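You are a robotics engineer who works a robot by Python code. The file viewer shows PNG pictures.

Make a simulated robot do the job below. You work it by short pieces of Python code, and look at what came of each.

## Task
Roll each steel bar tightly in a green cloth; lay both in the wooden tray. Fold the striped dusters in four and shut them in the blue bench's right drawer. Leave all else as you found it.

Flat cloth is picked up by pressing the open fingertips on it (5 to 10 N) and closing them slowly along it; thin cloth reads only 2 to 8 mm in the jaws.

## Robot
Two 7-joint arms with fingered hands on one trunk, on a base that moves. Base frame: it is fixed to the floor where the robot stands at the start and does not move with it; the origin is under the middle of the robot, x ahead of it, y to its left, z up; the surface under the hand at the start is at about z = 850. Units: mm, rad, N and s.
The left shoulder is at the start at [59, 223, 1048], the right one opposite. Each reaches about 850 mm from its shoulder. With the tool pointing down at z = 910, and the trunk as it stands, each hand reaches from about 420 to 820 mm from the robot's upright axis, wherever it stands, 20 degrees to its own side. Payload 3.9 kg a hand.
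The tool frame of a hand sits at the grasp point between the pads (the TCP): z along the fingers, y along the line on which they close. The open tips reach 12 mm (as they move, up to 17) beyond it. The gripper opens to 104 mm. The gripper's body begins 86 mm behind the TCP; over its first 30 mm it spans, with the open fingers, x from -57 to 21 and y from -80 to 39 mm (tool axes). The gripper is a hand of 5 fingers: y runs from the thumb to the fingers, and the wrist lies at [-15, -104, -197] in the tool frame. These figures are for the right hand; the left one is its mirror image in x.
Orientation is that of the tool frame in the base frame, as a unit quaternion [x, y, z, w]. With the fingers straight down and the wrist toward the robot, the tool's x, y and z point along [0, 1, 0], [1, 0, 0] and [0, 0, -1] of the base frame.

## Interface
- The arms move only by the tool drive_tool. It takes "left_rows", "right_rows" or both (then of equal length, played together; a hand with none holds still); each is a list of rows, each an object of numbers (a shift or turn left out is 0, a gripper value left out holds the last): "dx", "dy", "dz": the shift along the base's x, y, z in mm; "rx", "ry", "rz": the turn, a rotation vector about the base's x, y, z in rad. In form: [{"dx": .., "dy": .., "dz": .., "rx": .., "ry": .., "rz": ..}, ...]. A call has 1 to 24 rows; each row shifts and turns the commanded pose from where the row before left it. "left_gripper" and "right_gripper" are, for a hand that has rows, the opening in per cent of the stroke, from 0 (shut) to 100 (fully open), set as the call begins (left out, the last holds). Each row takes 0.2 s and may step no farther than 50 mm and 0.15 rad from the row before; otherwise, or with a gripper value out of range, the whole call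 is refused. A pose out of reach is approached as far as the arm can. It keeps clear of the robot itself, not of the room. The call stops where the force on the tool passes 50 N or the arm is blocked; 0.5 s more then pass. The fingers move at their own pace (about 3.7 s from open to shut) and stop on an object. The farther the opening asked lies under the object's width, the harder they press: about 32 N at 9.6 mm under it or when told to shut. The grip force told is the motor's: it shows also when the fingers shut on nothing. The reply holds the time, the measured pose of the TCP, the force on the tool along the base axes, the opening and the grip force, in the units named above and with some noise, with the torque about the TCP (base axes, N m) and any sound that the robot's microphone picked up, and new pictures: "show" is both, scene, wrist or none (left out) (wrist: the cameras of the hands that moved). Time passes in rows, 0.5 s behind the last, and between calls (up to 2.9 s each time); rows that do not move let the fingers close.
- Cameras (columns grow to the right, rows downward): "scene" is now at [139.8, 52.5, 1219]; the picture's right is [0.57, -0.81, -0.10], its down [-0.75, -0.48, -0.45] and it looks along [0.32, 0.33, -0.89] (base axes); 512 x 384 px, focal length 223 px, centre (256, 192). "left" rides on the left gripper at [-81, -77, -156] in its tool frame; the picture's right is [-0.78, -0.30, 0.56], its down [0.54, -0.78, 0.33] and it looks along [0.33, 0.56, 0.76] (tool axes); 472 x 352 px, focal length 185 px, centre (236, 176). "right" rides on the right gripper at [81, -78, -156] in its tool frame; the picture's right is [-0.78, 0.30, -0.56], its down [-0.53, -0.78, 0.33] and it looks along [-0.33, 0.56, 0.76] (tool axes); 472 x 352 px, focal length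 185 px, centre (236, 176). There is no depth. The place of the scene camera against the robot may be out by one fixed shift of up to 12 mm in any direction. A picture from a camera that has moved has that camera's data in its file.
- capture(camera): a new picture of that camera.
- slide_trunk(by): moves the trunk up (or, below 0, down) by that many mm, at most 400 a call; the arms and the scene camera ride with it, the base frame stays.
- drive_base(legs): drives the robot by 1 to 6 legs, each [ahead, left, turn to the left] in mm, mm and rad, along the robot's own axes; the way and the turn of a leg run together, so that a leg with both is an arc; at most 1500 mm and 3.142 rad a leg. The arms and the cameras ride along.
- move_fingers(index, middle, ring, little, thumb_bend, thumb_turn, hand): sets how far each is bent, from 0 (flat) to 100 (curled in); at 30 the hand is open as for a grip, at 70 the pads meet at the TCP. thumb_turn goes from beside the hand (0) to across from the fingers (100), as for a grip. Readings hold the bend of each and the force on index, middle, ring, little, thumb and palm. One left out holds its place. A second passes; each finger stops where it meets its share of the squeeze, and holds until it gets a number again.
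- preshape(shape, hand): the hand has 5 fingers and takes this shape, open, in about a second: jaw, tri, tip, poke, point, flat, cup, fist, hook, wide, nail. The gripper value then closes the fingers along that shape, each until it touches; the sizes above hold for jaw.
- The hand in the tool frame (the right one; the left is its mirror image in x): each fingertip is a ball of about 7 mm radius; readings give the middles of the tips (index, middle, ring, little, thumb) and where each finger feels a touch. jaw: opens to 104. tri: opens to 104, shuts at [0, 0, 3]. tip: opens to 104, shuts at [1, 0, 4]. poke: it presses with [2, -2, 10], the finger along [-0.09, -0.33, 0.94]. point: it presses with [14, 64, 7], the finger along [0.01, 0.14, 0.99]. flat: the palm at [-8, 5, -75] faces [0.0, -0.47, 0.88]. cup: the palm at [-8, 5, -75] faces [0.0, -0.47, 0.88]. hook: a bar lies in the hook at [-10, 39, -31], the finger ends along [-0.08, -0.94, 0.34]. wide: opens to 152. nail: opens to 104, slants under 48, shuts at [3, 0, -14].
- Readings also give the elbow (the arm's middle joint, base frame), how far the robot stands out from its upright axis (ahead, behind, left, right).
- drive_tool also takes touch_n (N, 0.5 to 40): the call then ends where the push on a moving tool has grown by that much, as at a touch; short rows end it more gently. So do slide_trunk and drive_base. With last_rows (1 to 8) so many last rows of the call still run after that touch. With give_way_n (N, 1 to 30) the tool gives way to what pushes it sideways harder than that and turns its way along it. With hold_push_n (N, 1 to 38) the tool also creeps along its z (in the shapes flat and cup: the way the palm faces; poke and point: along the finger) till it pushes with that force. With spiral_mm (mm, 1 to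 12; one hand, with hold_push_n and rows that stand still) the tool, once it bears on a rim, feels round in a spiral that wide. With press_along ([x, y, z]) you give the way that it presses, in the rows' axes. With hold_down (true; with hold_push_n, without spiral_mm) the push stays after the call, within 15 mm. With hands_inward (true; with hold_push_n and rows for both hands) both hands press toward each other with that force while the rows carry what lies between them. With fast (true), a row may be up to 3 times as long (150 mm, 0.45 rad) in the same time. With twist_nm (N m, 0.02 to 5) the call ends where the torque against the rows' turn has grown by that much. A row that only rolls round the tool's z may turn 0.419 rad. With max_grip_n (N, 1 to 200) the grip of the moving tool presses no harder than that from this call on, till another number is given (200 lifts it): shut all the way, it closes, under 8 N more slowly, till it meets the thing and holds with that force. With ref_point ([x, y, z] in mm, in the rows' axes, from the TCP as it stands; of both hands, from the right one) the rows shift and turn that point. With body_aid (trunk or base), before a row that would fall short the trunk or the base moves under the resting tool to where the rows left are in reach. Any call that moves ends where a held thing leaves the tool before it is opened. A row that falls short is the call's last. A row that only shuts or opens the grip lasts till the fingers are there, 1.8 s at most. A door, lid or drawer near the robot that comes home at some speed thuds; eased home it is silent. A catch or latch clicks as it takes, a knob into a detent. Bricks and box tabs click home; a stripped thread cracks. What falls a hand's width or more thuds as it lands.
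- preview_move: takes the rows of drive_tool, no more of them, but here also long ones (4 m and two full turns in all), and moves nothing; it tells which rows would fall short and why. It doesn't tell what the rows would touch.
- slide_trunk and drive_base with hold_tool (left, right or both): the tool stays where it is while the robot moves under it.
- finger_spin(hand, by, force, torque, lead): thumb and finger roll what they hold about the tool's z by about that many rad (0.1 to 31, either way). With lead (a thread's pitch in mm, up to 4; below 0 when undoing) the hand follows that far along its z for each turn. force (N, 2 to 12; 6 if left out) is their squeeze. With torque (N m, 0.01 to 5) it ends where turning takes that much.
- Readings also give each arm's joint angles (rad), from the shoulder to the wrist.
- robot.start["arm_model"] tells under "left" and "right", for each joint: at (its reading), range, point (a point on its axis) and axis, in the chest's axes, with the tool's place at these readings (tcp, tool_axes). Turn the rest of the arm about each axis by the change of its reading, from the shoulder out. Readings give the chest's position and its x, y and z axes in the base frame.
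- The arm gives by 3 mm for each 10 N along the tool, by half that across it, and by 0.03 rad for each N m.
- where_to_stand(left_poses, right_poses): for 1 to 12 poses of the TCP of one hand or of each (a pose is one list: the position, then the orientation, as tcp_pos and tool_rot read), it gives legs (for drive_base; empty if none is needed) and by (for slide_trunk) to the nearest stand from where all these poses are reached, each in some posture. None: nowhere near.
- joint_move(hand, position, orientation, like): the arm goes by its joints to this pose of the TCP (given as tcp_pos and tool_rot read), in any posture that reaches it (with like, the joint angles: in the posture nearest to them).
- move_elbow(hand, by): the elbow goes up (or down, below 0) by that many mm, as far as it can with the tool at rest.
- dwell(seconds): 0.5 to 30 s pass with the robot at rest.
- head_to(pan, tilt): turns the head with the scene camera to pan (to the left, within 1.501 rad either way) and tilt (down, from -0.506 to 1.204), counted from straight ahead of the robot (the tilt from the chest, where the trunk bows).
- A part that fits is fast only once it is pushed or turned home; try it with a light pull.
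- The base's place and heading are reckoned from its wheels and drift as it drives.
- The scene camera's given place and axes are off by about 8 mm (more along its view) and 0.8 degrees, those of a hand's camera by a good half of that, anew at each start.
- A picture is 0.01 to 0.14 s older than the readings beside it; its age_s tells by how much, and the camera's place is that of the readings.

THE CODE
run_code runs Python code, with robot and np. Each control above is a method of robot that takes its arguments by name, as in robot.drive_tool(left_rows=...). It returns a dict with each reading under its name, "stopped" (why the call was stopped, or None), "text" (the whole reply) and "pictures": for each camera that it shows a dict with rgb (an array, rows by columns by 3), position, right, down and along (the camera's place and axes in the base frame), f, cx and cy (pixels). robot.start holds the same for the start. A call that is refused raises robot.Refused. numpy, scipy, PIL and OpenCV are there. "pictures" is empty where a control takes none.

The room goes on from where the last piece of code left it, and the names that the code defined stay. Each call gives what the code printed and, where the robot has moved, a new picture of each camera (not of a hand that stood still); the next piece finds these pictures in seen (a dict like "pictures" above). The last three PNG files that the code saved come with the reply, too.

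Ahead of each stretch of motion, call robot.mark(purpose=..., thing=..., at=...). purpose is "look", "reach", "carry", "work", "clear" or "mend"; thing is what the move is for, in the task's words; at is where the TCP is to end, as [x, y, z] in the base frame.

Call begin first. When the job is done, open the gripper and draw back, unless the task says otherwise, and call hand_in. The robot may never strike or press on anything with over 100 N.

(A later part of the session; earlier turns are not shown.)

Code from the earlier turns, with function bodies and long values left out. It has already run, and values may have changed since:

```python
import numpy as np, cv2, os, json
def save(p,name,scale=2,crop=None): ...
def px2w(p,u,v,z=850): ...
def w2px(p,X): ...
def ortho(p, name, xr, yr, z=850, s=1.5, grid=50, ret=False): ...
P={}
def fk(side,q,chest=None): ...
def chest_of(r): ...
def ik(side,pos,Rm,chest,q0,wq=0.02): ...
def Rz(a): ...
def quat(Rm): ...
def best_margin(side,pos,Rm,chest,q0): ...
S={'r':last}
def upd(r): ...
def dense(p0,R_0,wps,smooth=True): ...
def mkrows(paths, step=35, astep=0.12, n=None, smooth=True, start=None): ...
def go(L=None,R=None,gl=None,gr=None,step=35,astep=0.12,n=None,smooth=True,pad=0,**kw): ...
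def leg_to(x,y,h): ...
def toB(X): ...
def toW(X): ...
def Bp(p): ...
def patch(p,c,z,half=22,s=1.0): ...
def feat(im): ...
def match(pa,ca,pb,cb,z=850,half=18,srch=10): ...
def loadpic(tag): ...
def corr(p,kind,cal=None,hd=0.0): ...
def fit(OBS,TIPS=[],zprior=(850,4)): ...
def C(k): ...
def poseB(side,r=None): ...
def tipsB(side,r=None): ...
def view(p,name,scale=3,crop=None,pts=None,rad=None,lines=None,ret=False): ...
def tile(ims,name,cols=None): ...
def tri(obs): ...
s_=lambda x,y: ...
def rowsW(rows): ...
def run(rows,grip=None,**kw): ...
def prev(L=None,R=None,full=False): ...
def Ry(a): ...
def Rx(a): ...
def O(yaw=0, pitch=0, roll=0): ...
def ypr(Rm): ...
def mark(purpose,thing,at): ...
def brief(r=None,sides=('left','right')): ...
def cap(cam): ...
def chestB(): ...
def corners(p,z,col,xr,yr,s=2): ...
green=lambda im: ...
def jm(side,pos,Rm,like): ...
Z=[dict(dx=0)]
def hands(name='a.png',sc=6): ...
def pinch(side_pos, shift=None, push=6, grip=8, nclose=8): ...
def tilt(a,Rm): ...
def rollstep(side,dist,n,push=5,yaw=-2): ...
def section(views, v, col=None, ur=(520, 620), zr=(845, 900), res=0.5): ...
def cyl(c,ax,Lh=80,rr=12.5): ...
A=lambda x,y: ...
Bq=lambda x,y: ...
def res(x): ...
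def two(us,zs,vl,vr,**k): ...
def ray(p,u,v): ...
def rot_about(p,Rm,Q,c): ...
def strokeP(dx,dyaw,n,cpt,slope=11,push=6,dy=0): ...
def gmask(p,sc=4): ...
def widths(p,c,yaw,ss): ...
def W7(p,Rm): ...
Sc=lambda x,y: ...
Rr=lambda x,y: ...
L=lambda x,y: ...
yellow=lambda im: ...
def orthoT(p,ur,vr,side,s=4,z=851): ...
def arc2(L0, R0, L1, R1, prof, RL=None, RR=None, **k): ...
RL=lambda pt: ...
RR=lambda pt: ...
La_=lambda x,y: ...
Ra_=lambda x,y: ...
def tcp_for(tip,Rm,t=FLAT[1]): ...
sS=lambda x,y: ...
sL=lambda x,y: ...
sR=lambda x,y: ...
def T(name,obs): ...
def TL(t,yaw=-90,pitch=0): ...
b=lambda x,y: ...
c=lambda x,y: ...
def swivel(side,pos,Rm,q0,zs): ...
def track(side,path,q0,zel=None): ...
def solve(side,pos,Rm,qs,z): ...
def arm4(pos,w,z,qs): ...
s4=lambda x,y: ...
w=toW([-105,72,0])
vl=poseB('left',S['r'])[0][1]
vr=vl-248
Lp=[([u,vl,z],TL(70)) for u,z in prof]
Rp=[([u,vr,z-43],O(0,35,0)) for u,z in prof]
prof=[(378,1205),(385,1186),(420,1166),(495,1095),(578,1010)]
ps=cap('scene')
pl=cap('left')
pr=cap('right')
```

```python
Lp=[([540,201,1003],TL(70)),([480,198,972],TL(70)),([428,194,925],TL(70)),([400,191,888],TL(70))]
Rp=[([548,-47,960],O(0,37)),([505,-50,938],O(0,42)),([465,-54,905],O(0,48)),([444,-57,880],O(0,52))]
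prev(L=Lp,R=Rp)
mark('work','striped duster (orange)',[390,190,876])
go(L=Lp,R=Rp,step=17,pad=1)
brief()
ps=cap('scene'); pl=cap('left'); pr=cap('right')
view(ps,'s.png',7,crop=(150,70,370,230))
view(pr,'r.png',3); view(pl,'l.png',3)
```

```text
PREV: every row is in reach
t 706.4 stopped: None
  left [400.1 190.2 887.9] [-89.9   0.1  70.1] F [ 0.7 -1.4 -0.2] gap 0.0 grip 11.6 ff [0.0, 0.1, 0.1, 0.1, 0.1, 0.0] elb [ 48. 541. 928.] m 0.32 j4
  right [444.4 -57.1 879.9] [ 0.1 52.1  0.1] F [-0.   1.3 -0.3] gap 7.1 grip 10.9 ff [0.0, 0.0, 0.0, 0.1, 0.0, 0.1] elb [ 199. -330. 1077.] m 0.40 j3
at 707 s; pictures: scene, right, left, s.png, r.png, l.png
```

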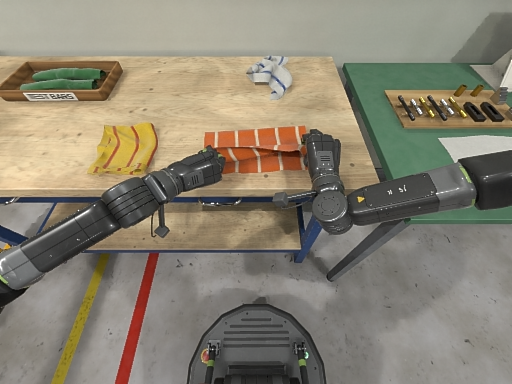

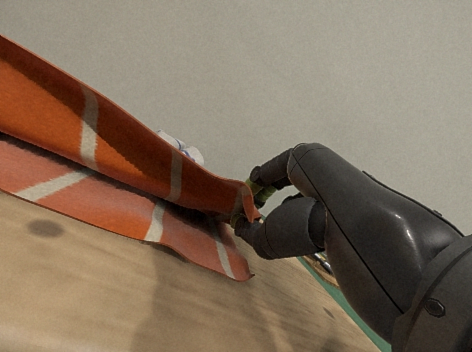

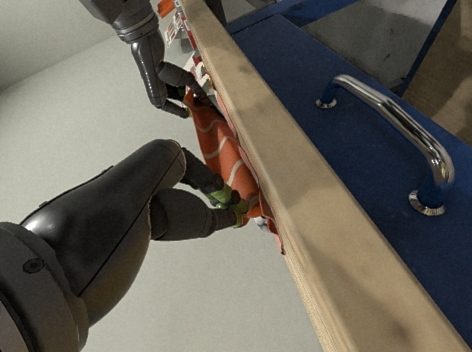

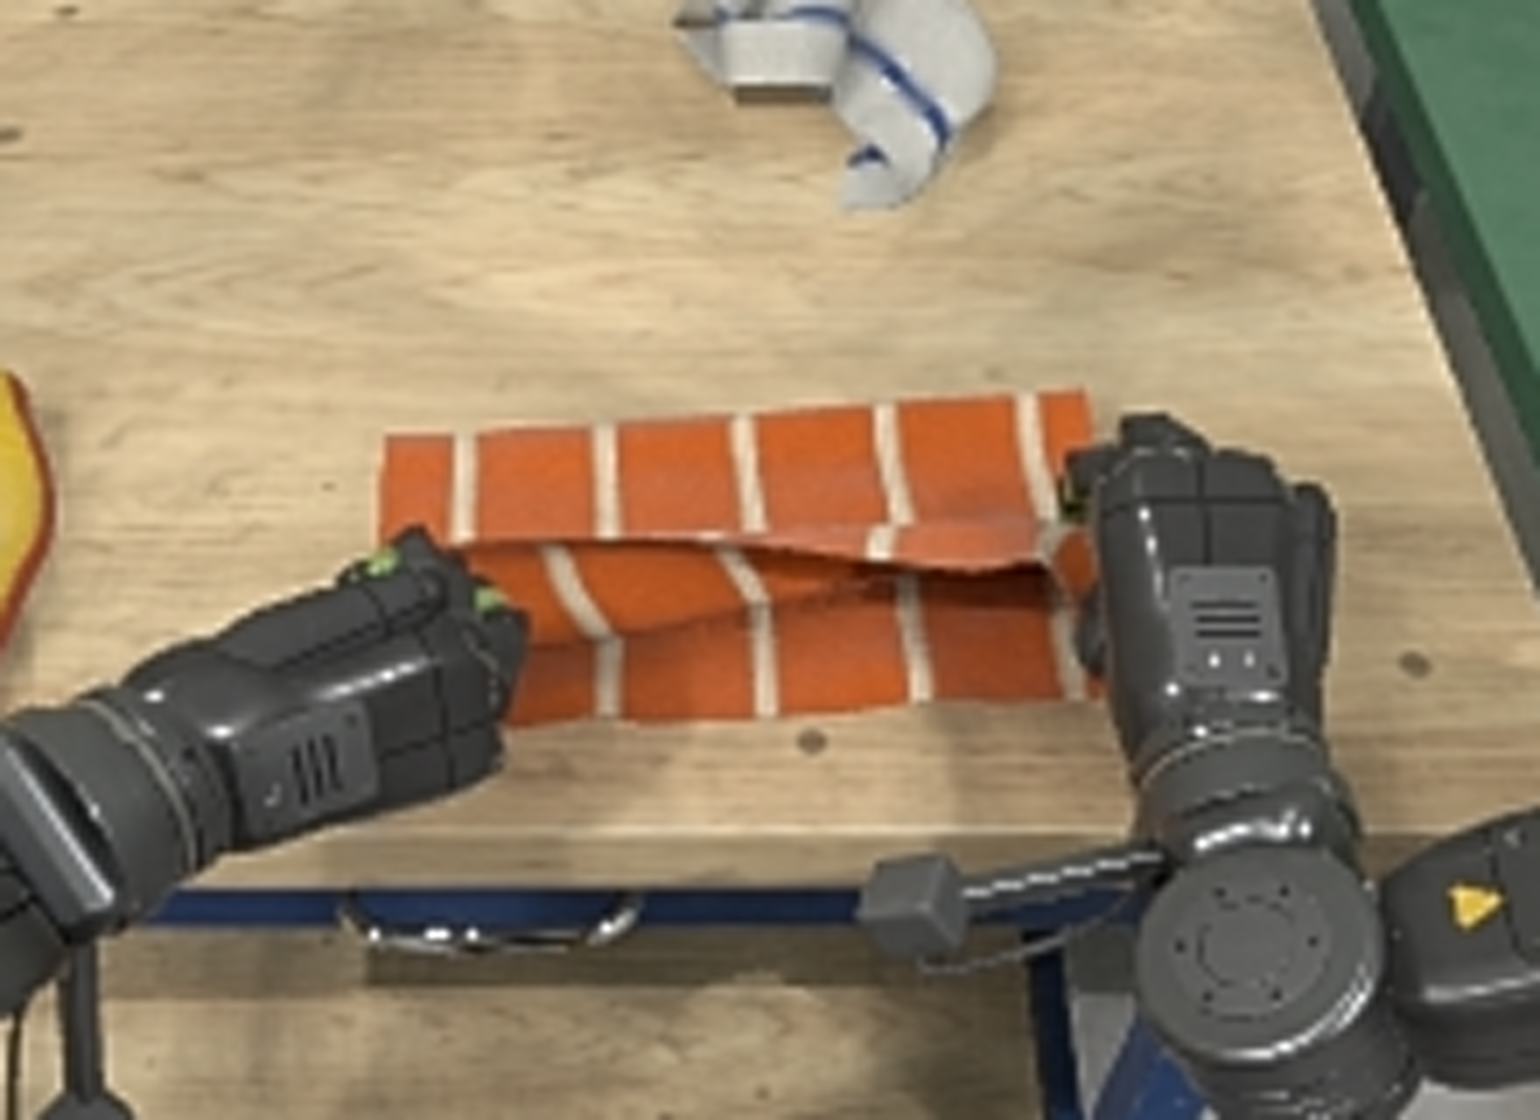

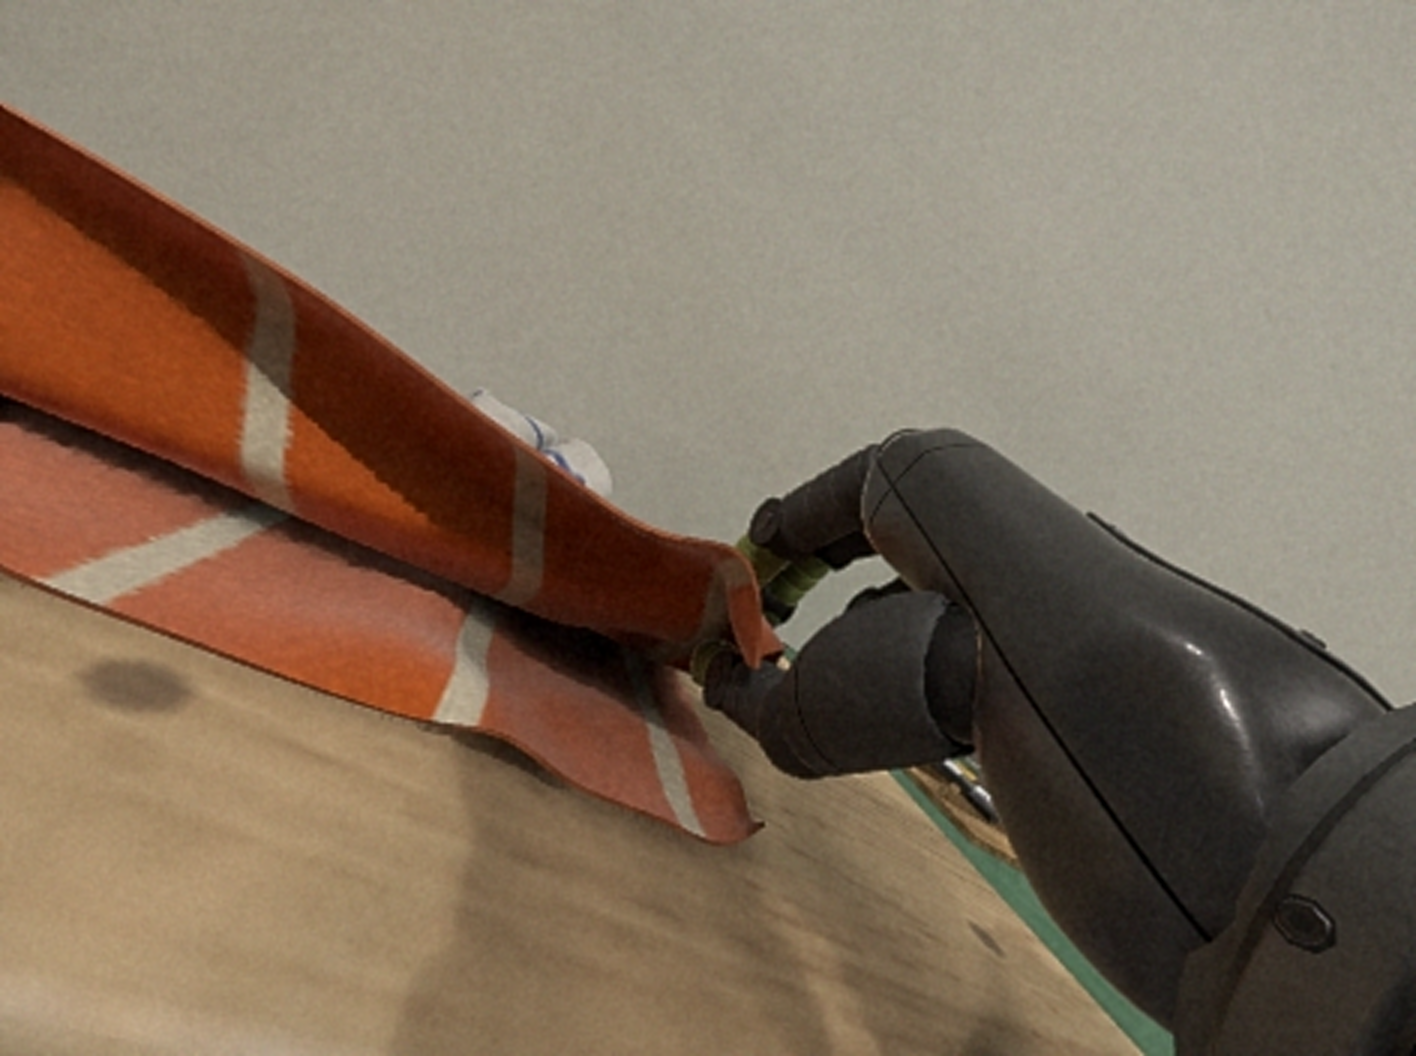

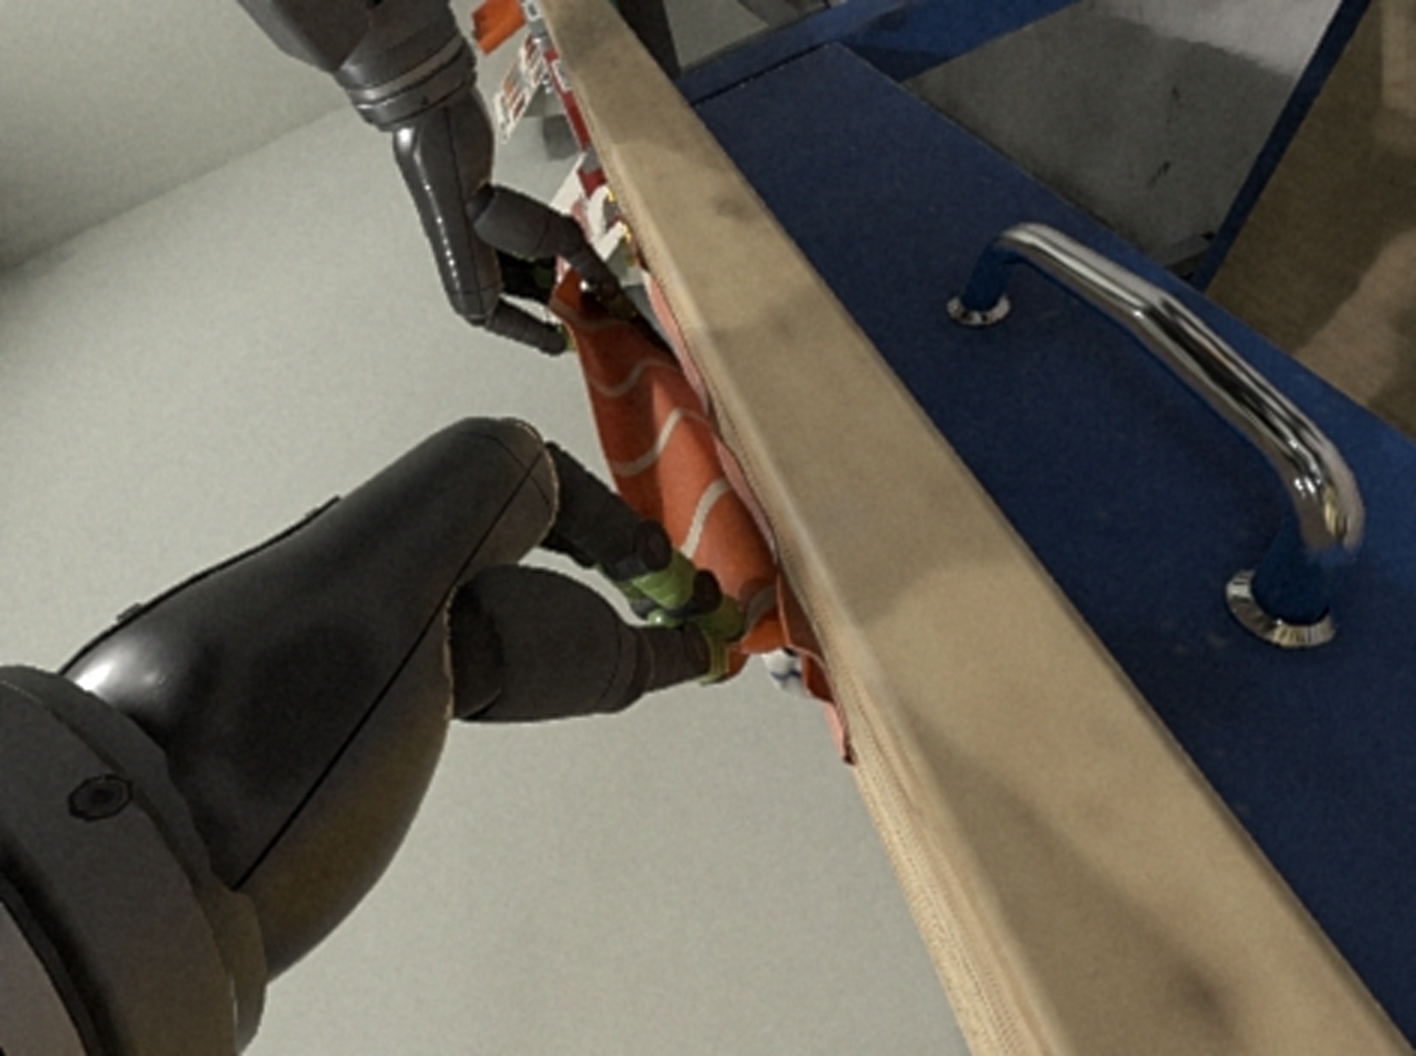

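```python
P['hdl_l']=pl; P['hdl_s']=ps
ortho(ps,'o.png',(320,620),(-130,290),z=860,s=3,grid=25)
s7=lambda x,y:(150+x/7,70+y/7)
T('s3 top',[(ps,s7(735,542)),(pl,(615/3,470/3)),(pr,(245/3,250/3))])
T('s4 top',[(ps,s7(878,560)),(pl,(595/3,392/3)),(pr,(525/3,447/3))])
T('s3 low',[(ps,s7(762,600)),(pr,(268/3,490/3))])
T('B',[(ps,s7(1075,595)),(pr,(757/3,668/3))])
```

```text
s3 top [417.3  86.3 904.7] [[-3.1, -0.0], [-1.4, -2.2], [10.4, 7.8]]
s4 top [417.2  28.8 901.6] [[-0.6, -1.7], [-0.1, -2.9], [-2.4, 0.4]]
s3 low [430.   69.1 859.9] [[-0.3, 0.2], [1.7, 0.2]]
B [402.4 -46.5 890.2] [[1.0, 0.7], [-2.6, -3.4]]
at 707 s; pictures: o.png
```

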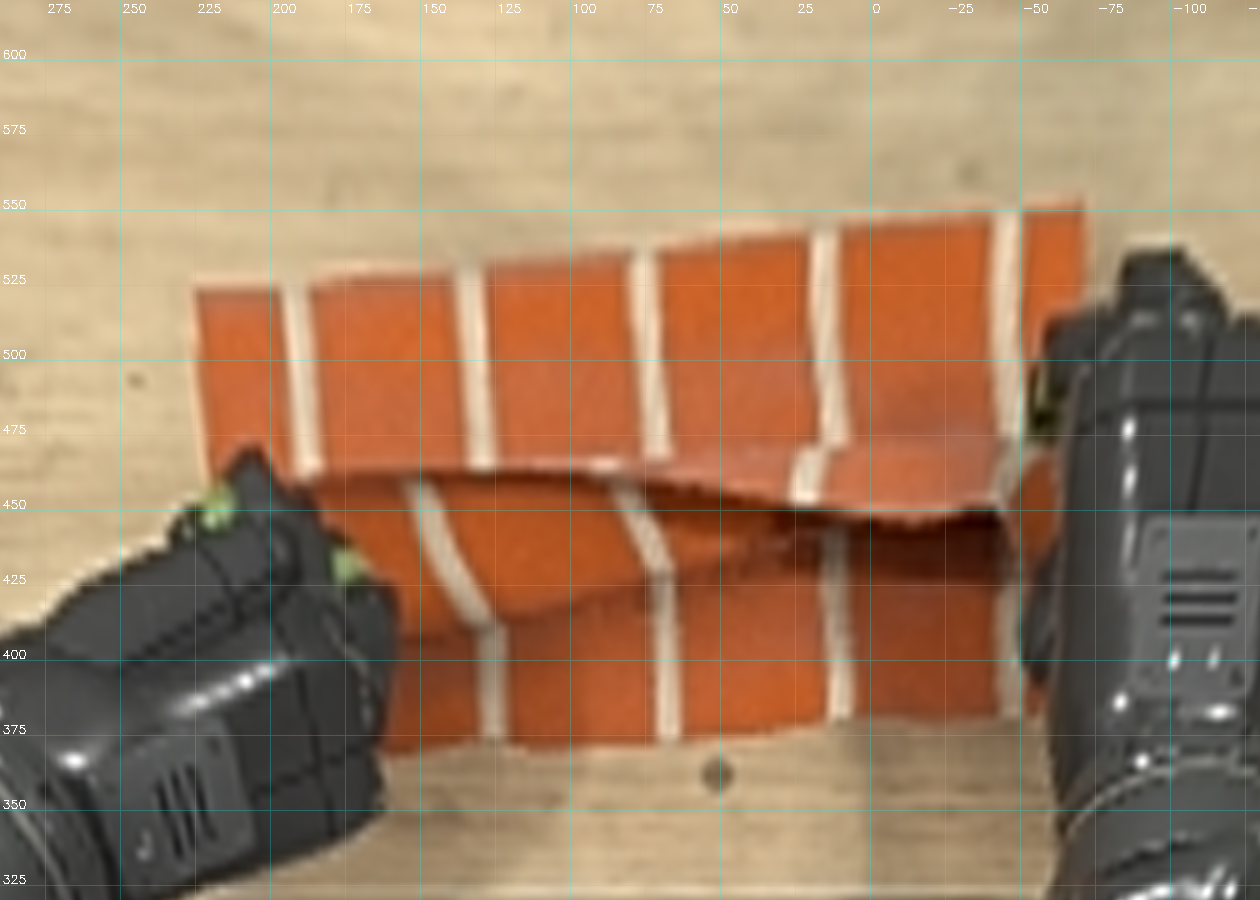

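```python
go(L=[([398,184,877],TL(72))],R=[([438,-56,872],O(0,55))],step=8)
mark('clear','striped duster (orange)',[350,230,930])
run({'left':Z*4,'right':Z*4},{'left':30,'right':30})
go(L=[([370,195,880],TL(72)),([350,225,925],TL(55,-70))],R=[([420,-90,876],O(0,52)),([420,-130,930],O(5,35))],step=20,pad=1)
brief()
ps=cap('scene'); pl=cap('left'); pr=cap('right')
view(ps,'s.png',7,crop=(150,70,370,230))
ortho(ps,'o.png',(320,620),(-130,290),z=855,s=3,grid=25)
```

```text
t 713.3 stopped: None
  left [350.1 225.4 924.9] [-78.5  16.4  53.3] F [ 0.4 -0.4 -0.7] gap 31.3 grip 0.0 ff [0.1, 0.0, 0.0, 0.0, 0.1, 0.0] elb [  7. 571. 950.] m 0.12 j4
  right [ 418.7 -130.9  923.7] [ 5.4 34.7 -0.4] F [-0.2  0.1 -0.1] gap 32.3 grip 0.0 ff [0.0, 0.0, 0.0, 0.0, 0.0, 0.0] elb [ 108. -422. 1137.] m 0.26 j4
at 713 s; pictures: scene, right, left, s.png, o.png
```

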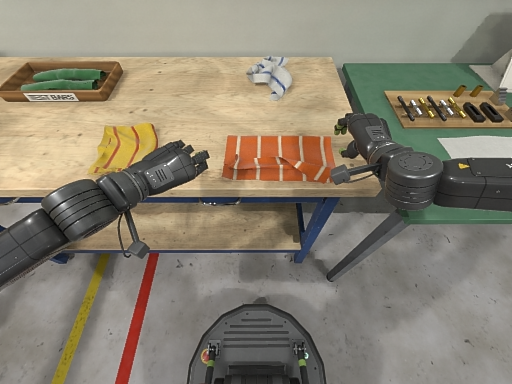

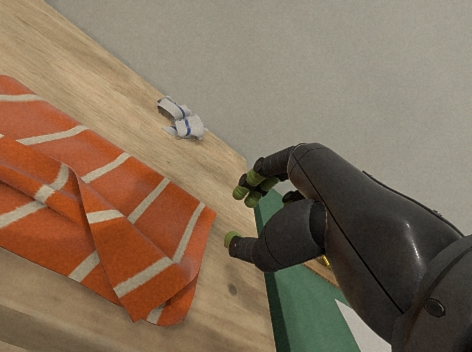

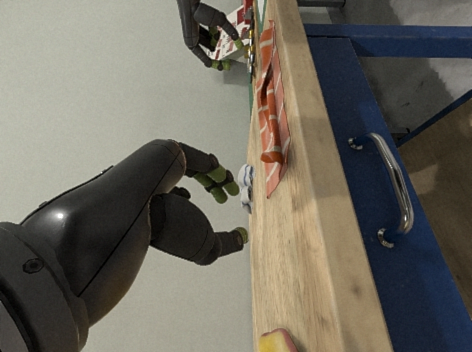

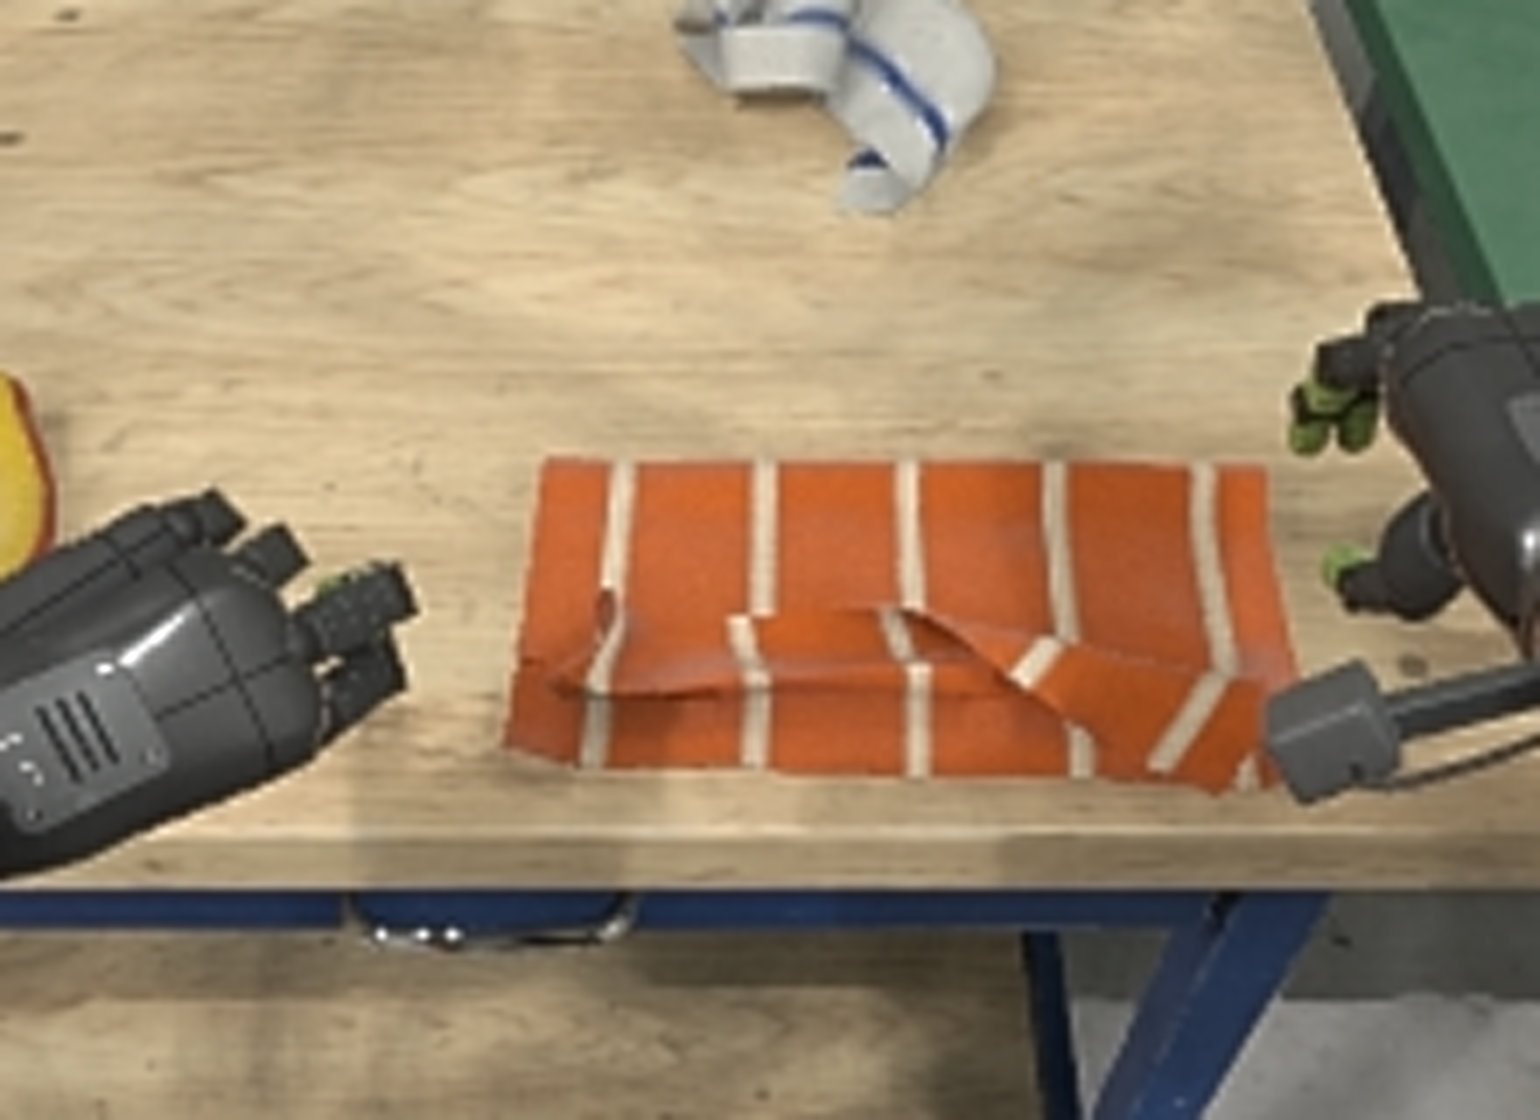

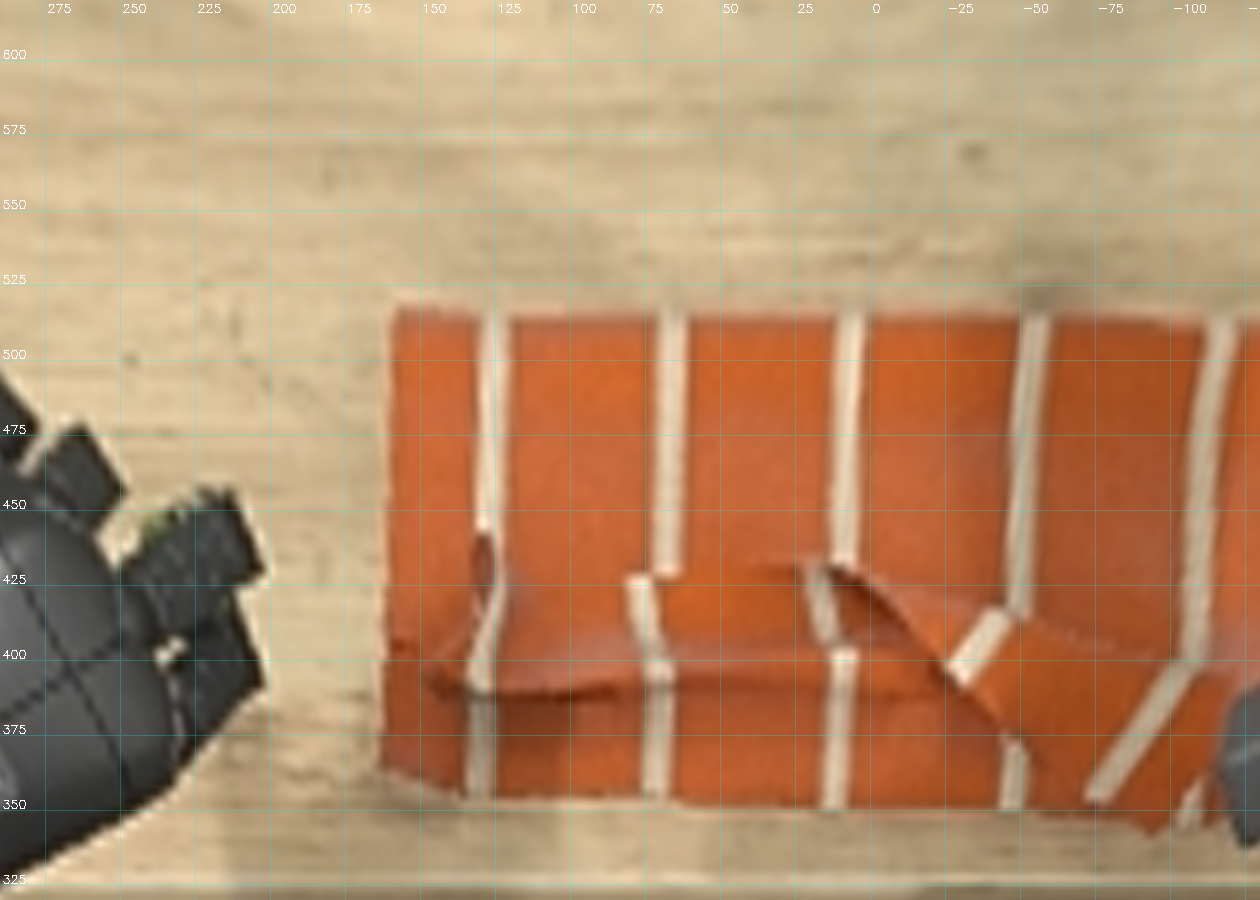

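```python
P['hdl_l2']=pl; P['hdl_s2']=ps
view(pr,'r.png',6,crop=(0,60,250,340))
view(pl,'l.png',8,crop=(220,0,330,210))
T('C tip',[(ps,s7(607,592)),(pl,(262,160))])
T('s2 edge',[(ps,s7(738,618)),(pl,(260.5,127))])
T('s3 edge',[(ps,s7(888,610)),(pr,(66,166))])
T('s4 edge',[(ps,s7(1018,680)),(pr,(88,219))])
T('s5 edge',[(ps,s7(1158,768)),(pr,(117,292))])
T('B',[(ps,s7(1218,795)),(pr,(133,321))])
```

```text
C tip [420.2 126.4 877. ] [[-0.0, -0.0], [0.0, -0.0]]
s2 edge [403.1  76.4 879.5] [[0.3, 0.5], [-0.5, 0.8]]
s3 edge [416.2  20.9 870.1] [[-0.1, 0.3], [1.0, -0.6]]
s4 edge [383.5 -25.4 866.9] [[-0.0, 0.6], [1.7, -1.8]]
s5 edge [348.1 -73.4 861.5] [[0.2, 0.4], [0.2, -2.0]]
B [332.9 -90.6 867.2] [[0.2, 0.1], [-0.3, -0.7]]
at 713 s; pictures: r.png, l.png
```

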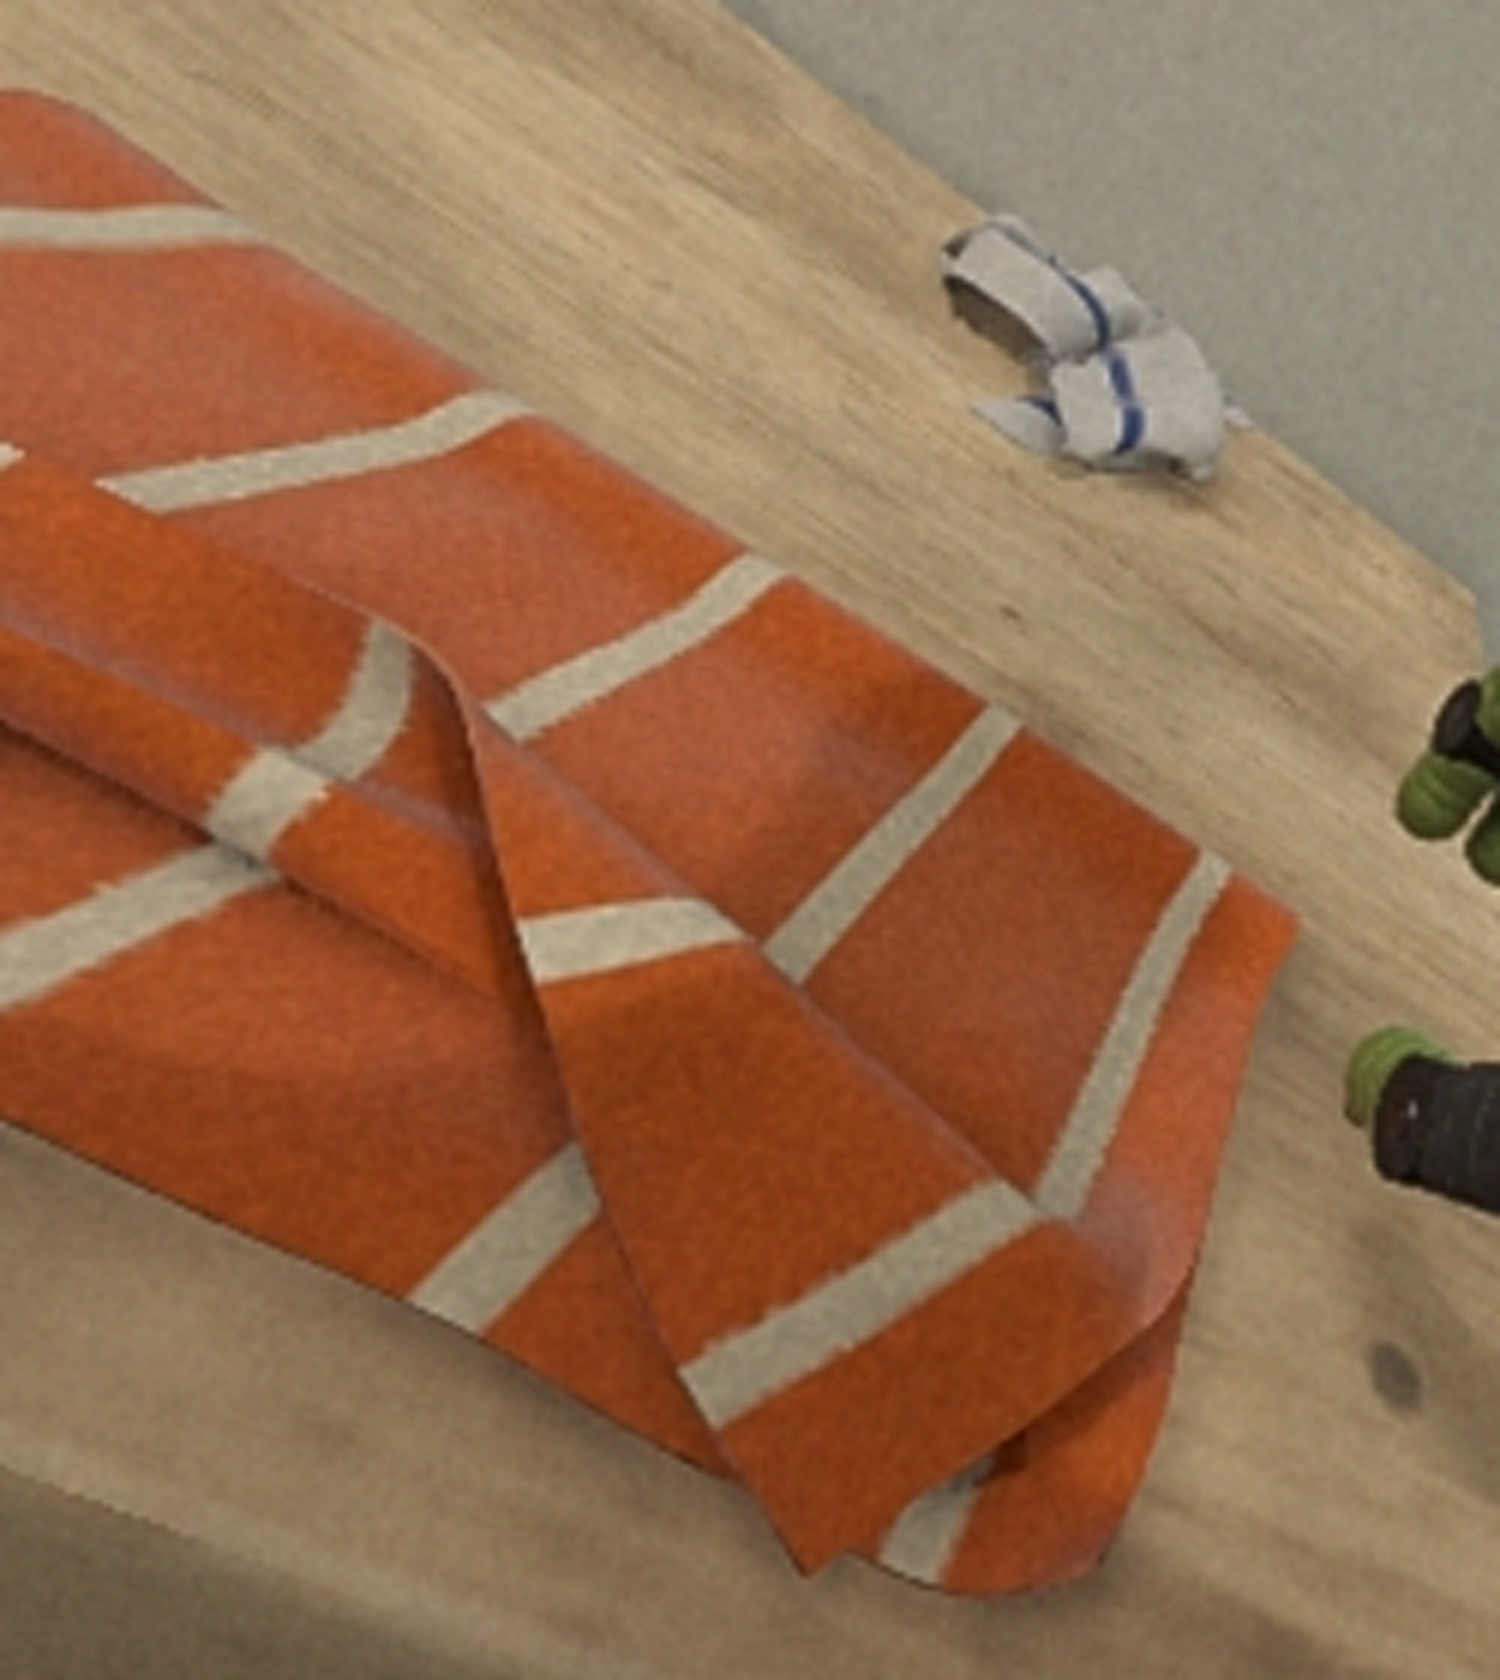

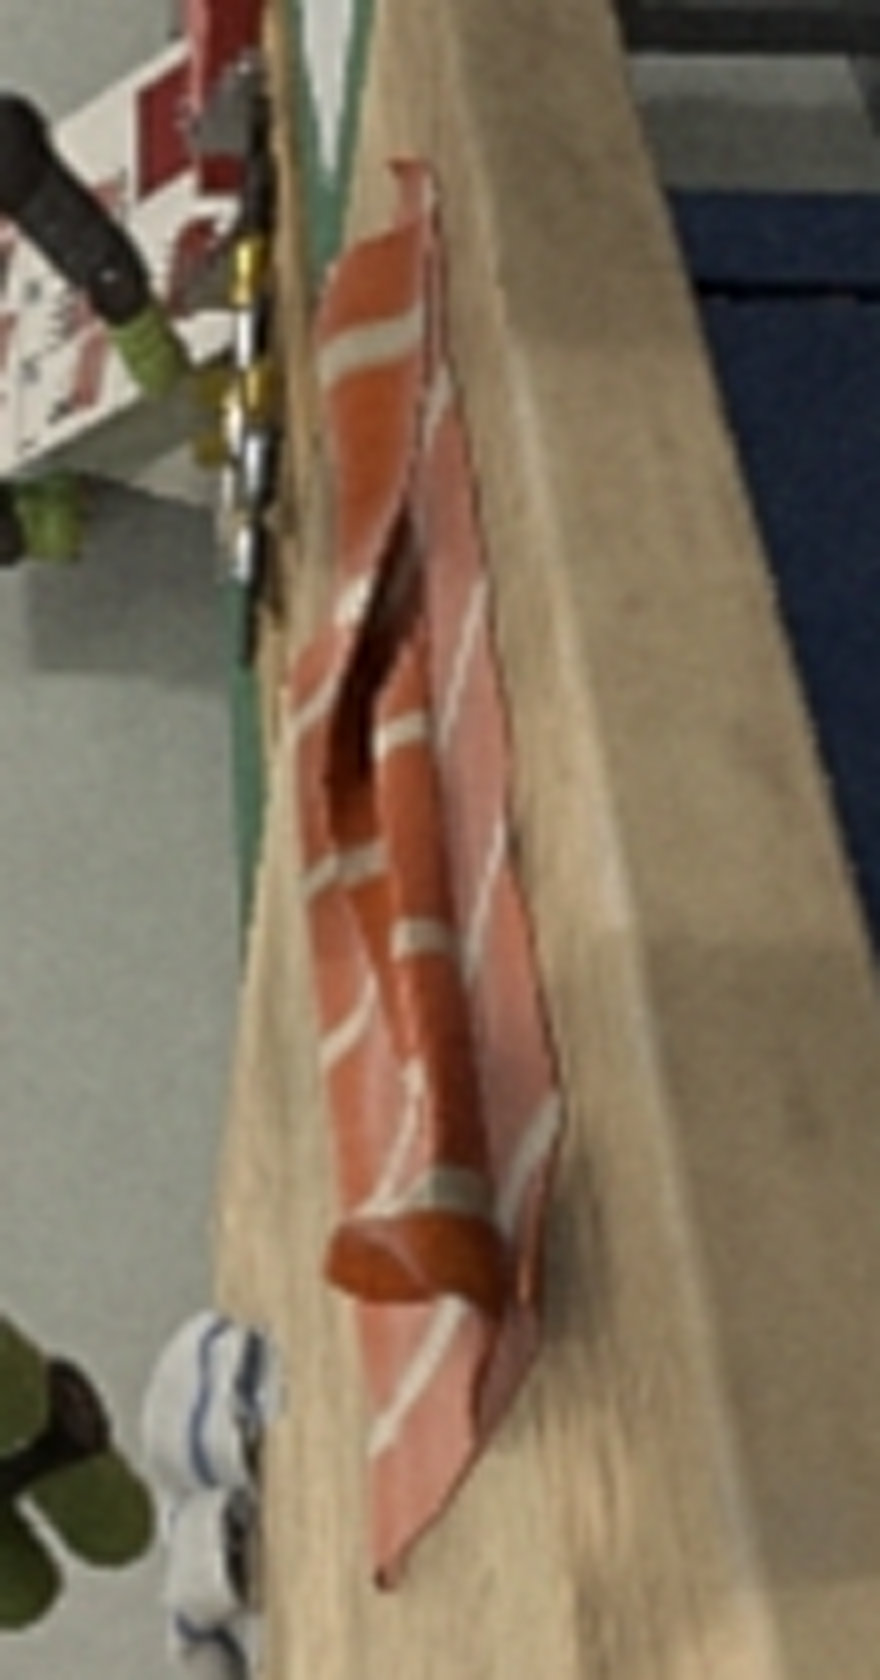

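```python
RHold=O(72,20); RSw=O(-85,0)
Lp=[([410,180,935],TL(25,-78)),([447,105,915],RSw),([448,97,866],RSw)]
Rp=[([450,-90,930],O(35,28)),([486,-20,900],RHold),([488,-14,868],RHold)]
prev(L=Lp,R=Rp)
prev(L=Lp+[([335,97,866],RSw),([330,97,900],RSw)])
```

```text
PREV: every row is in reach
PREV: every row is in reach
at 713 s; pictures: scene
```

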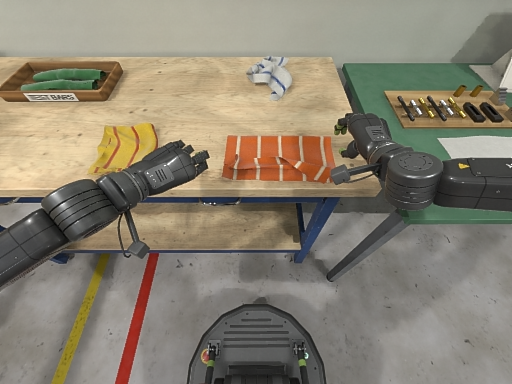

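```python
mark('mend','striped duster (orange)',[335,97,866])
go(L=Lp,R=Rp,gl=46,gr=0,step=30,max_grip_n=8)
run({'right':Z*3},hold_push_n=7,hold_down=True,press_along=[0,0,-1])
brief()
go(L=[([335,99,865.5],RSw),([322,99,880],RSw),([320,99,915],RSw)],step=14)
ps=cap('scene'); pl=cap('left'); pr=cap('right')
view(ps,'s.png',7,crop=(150,70,370,230))
view(pr,'r.png',3); view(pl,'l.png',3)
```

```text
t 717.4 stopped: None
  left [447.1  96.7 865.9] [-84.8  -0.2   0.1] F [ 0.6 -0.5 -0.2] gap 46.2 grip 0.0 ff [0.0, 0.0, 0.0, 0.1, 0.0, 0.0] elb [219. 385. 992.] m 0.64 j6
  right [488.4 -14.5 864.5] [71.8 19.8 -0. ] F [-0.8 -1.3  7. ] gap 0.0 grip 8.1 ff [0.0, 0.0, 0.0, 0.1, 0.1, 0.1] elb [ 213. -308. 1150.] m 0.34 j3
at 720 s; pictures: scene, right, left, s.png, r.png, l.png
```

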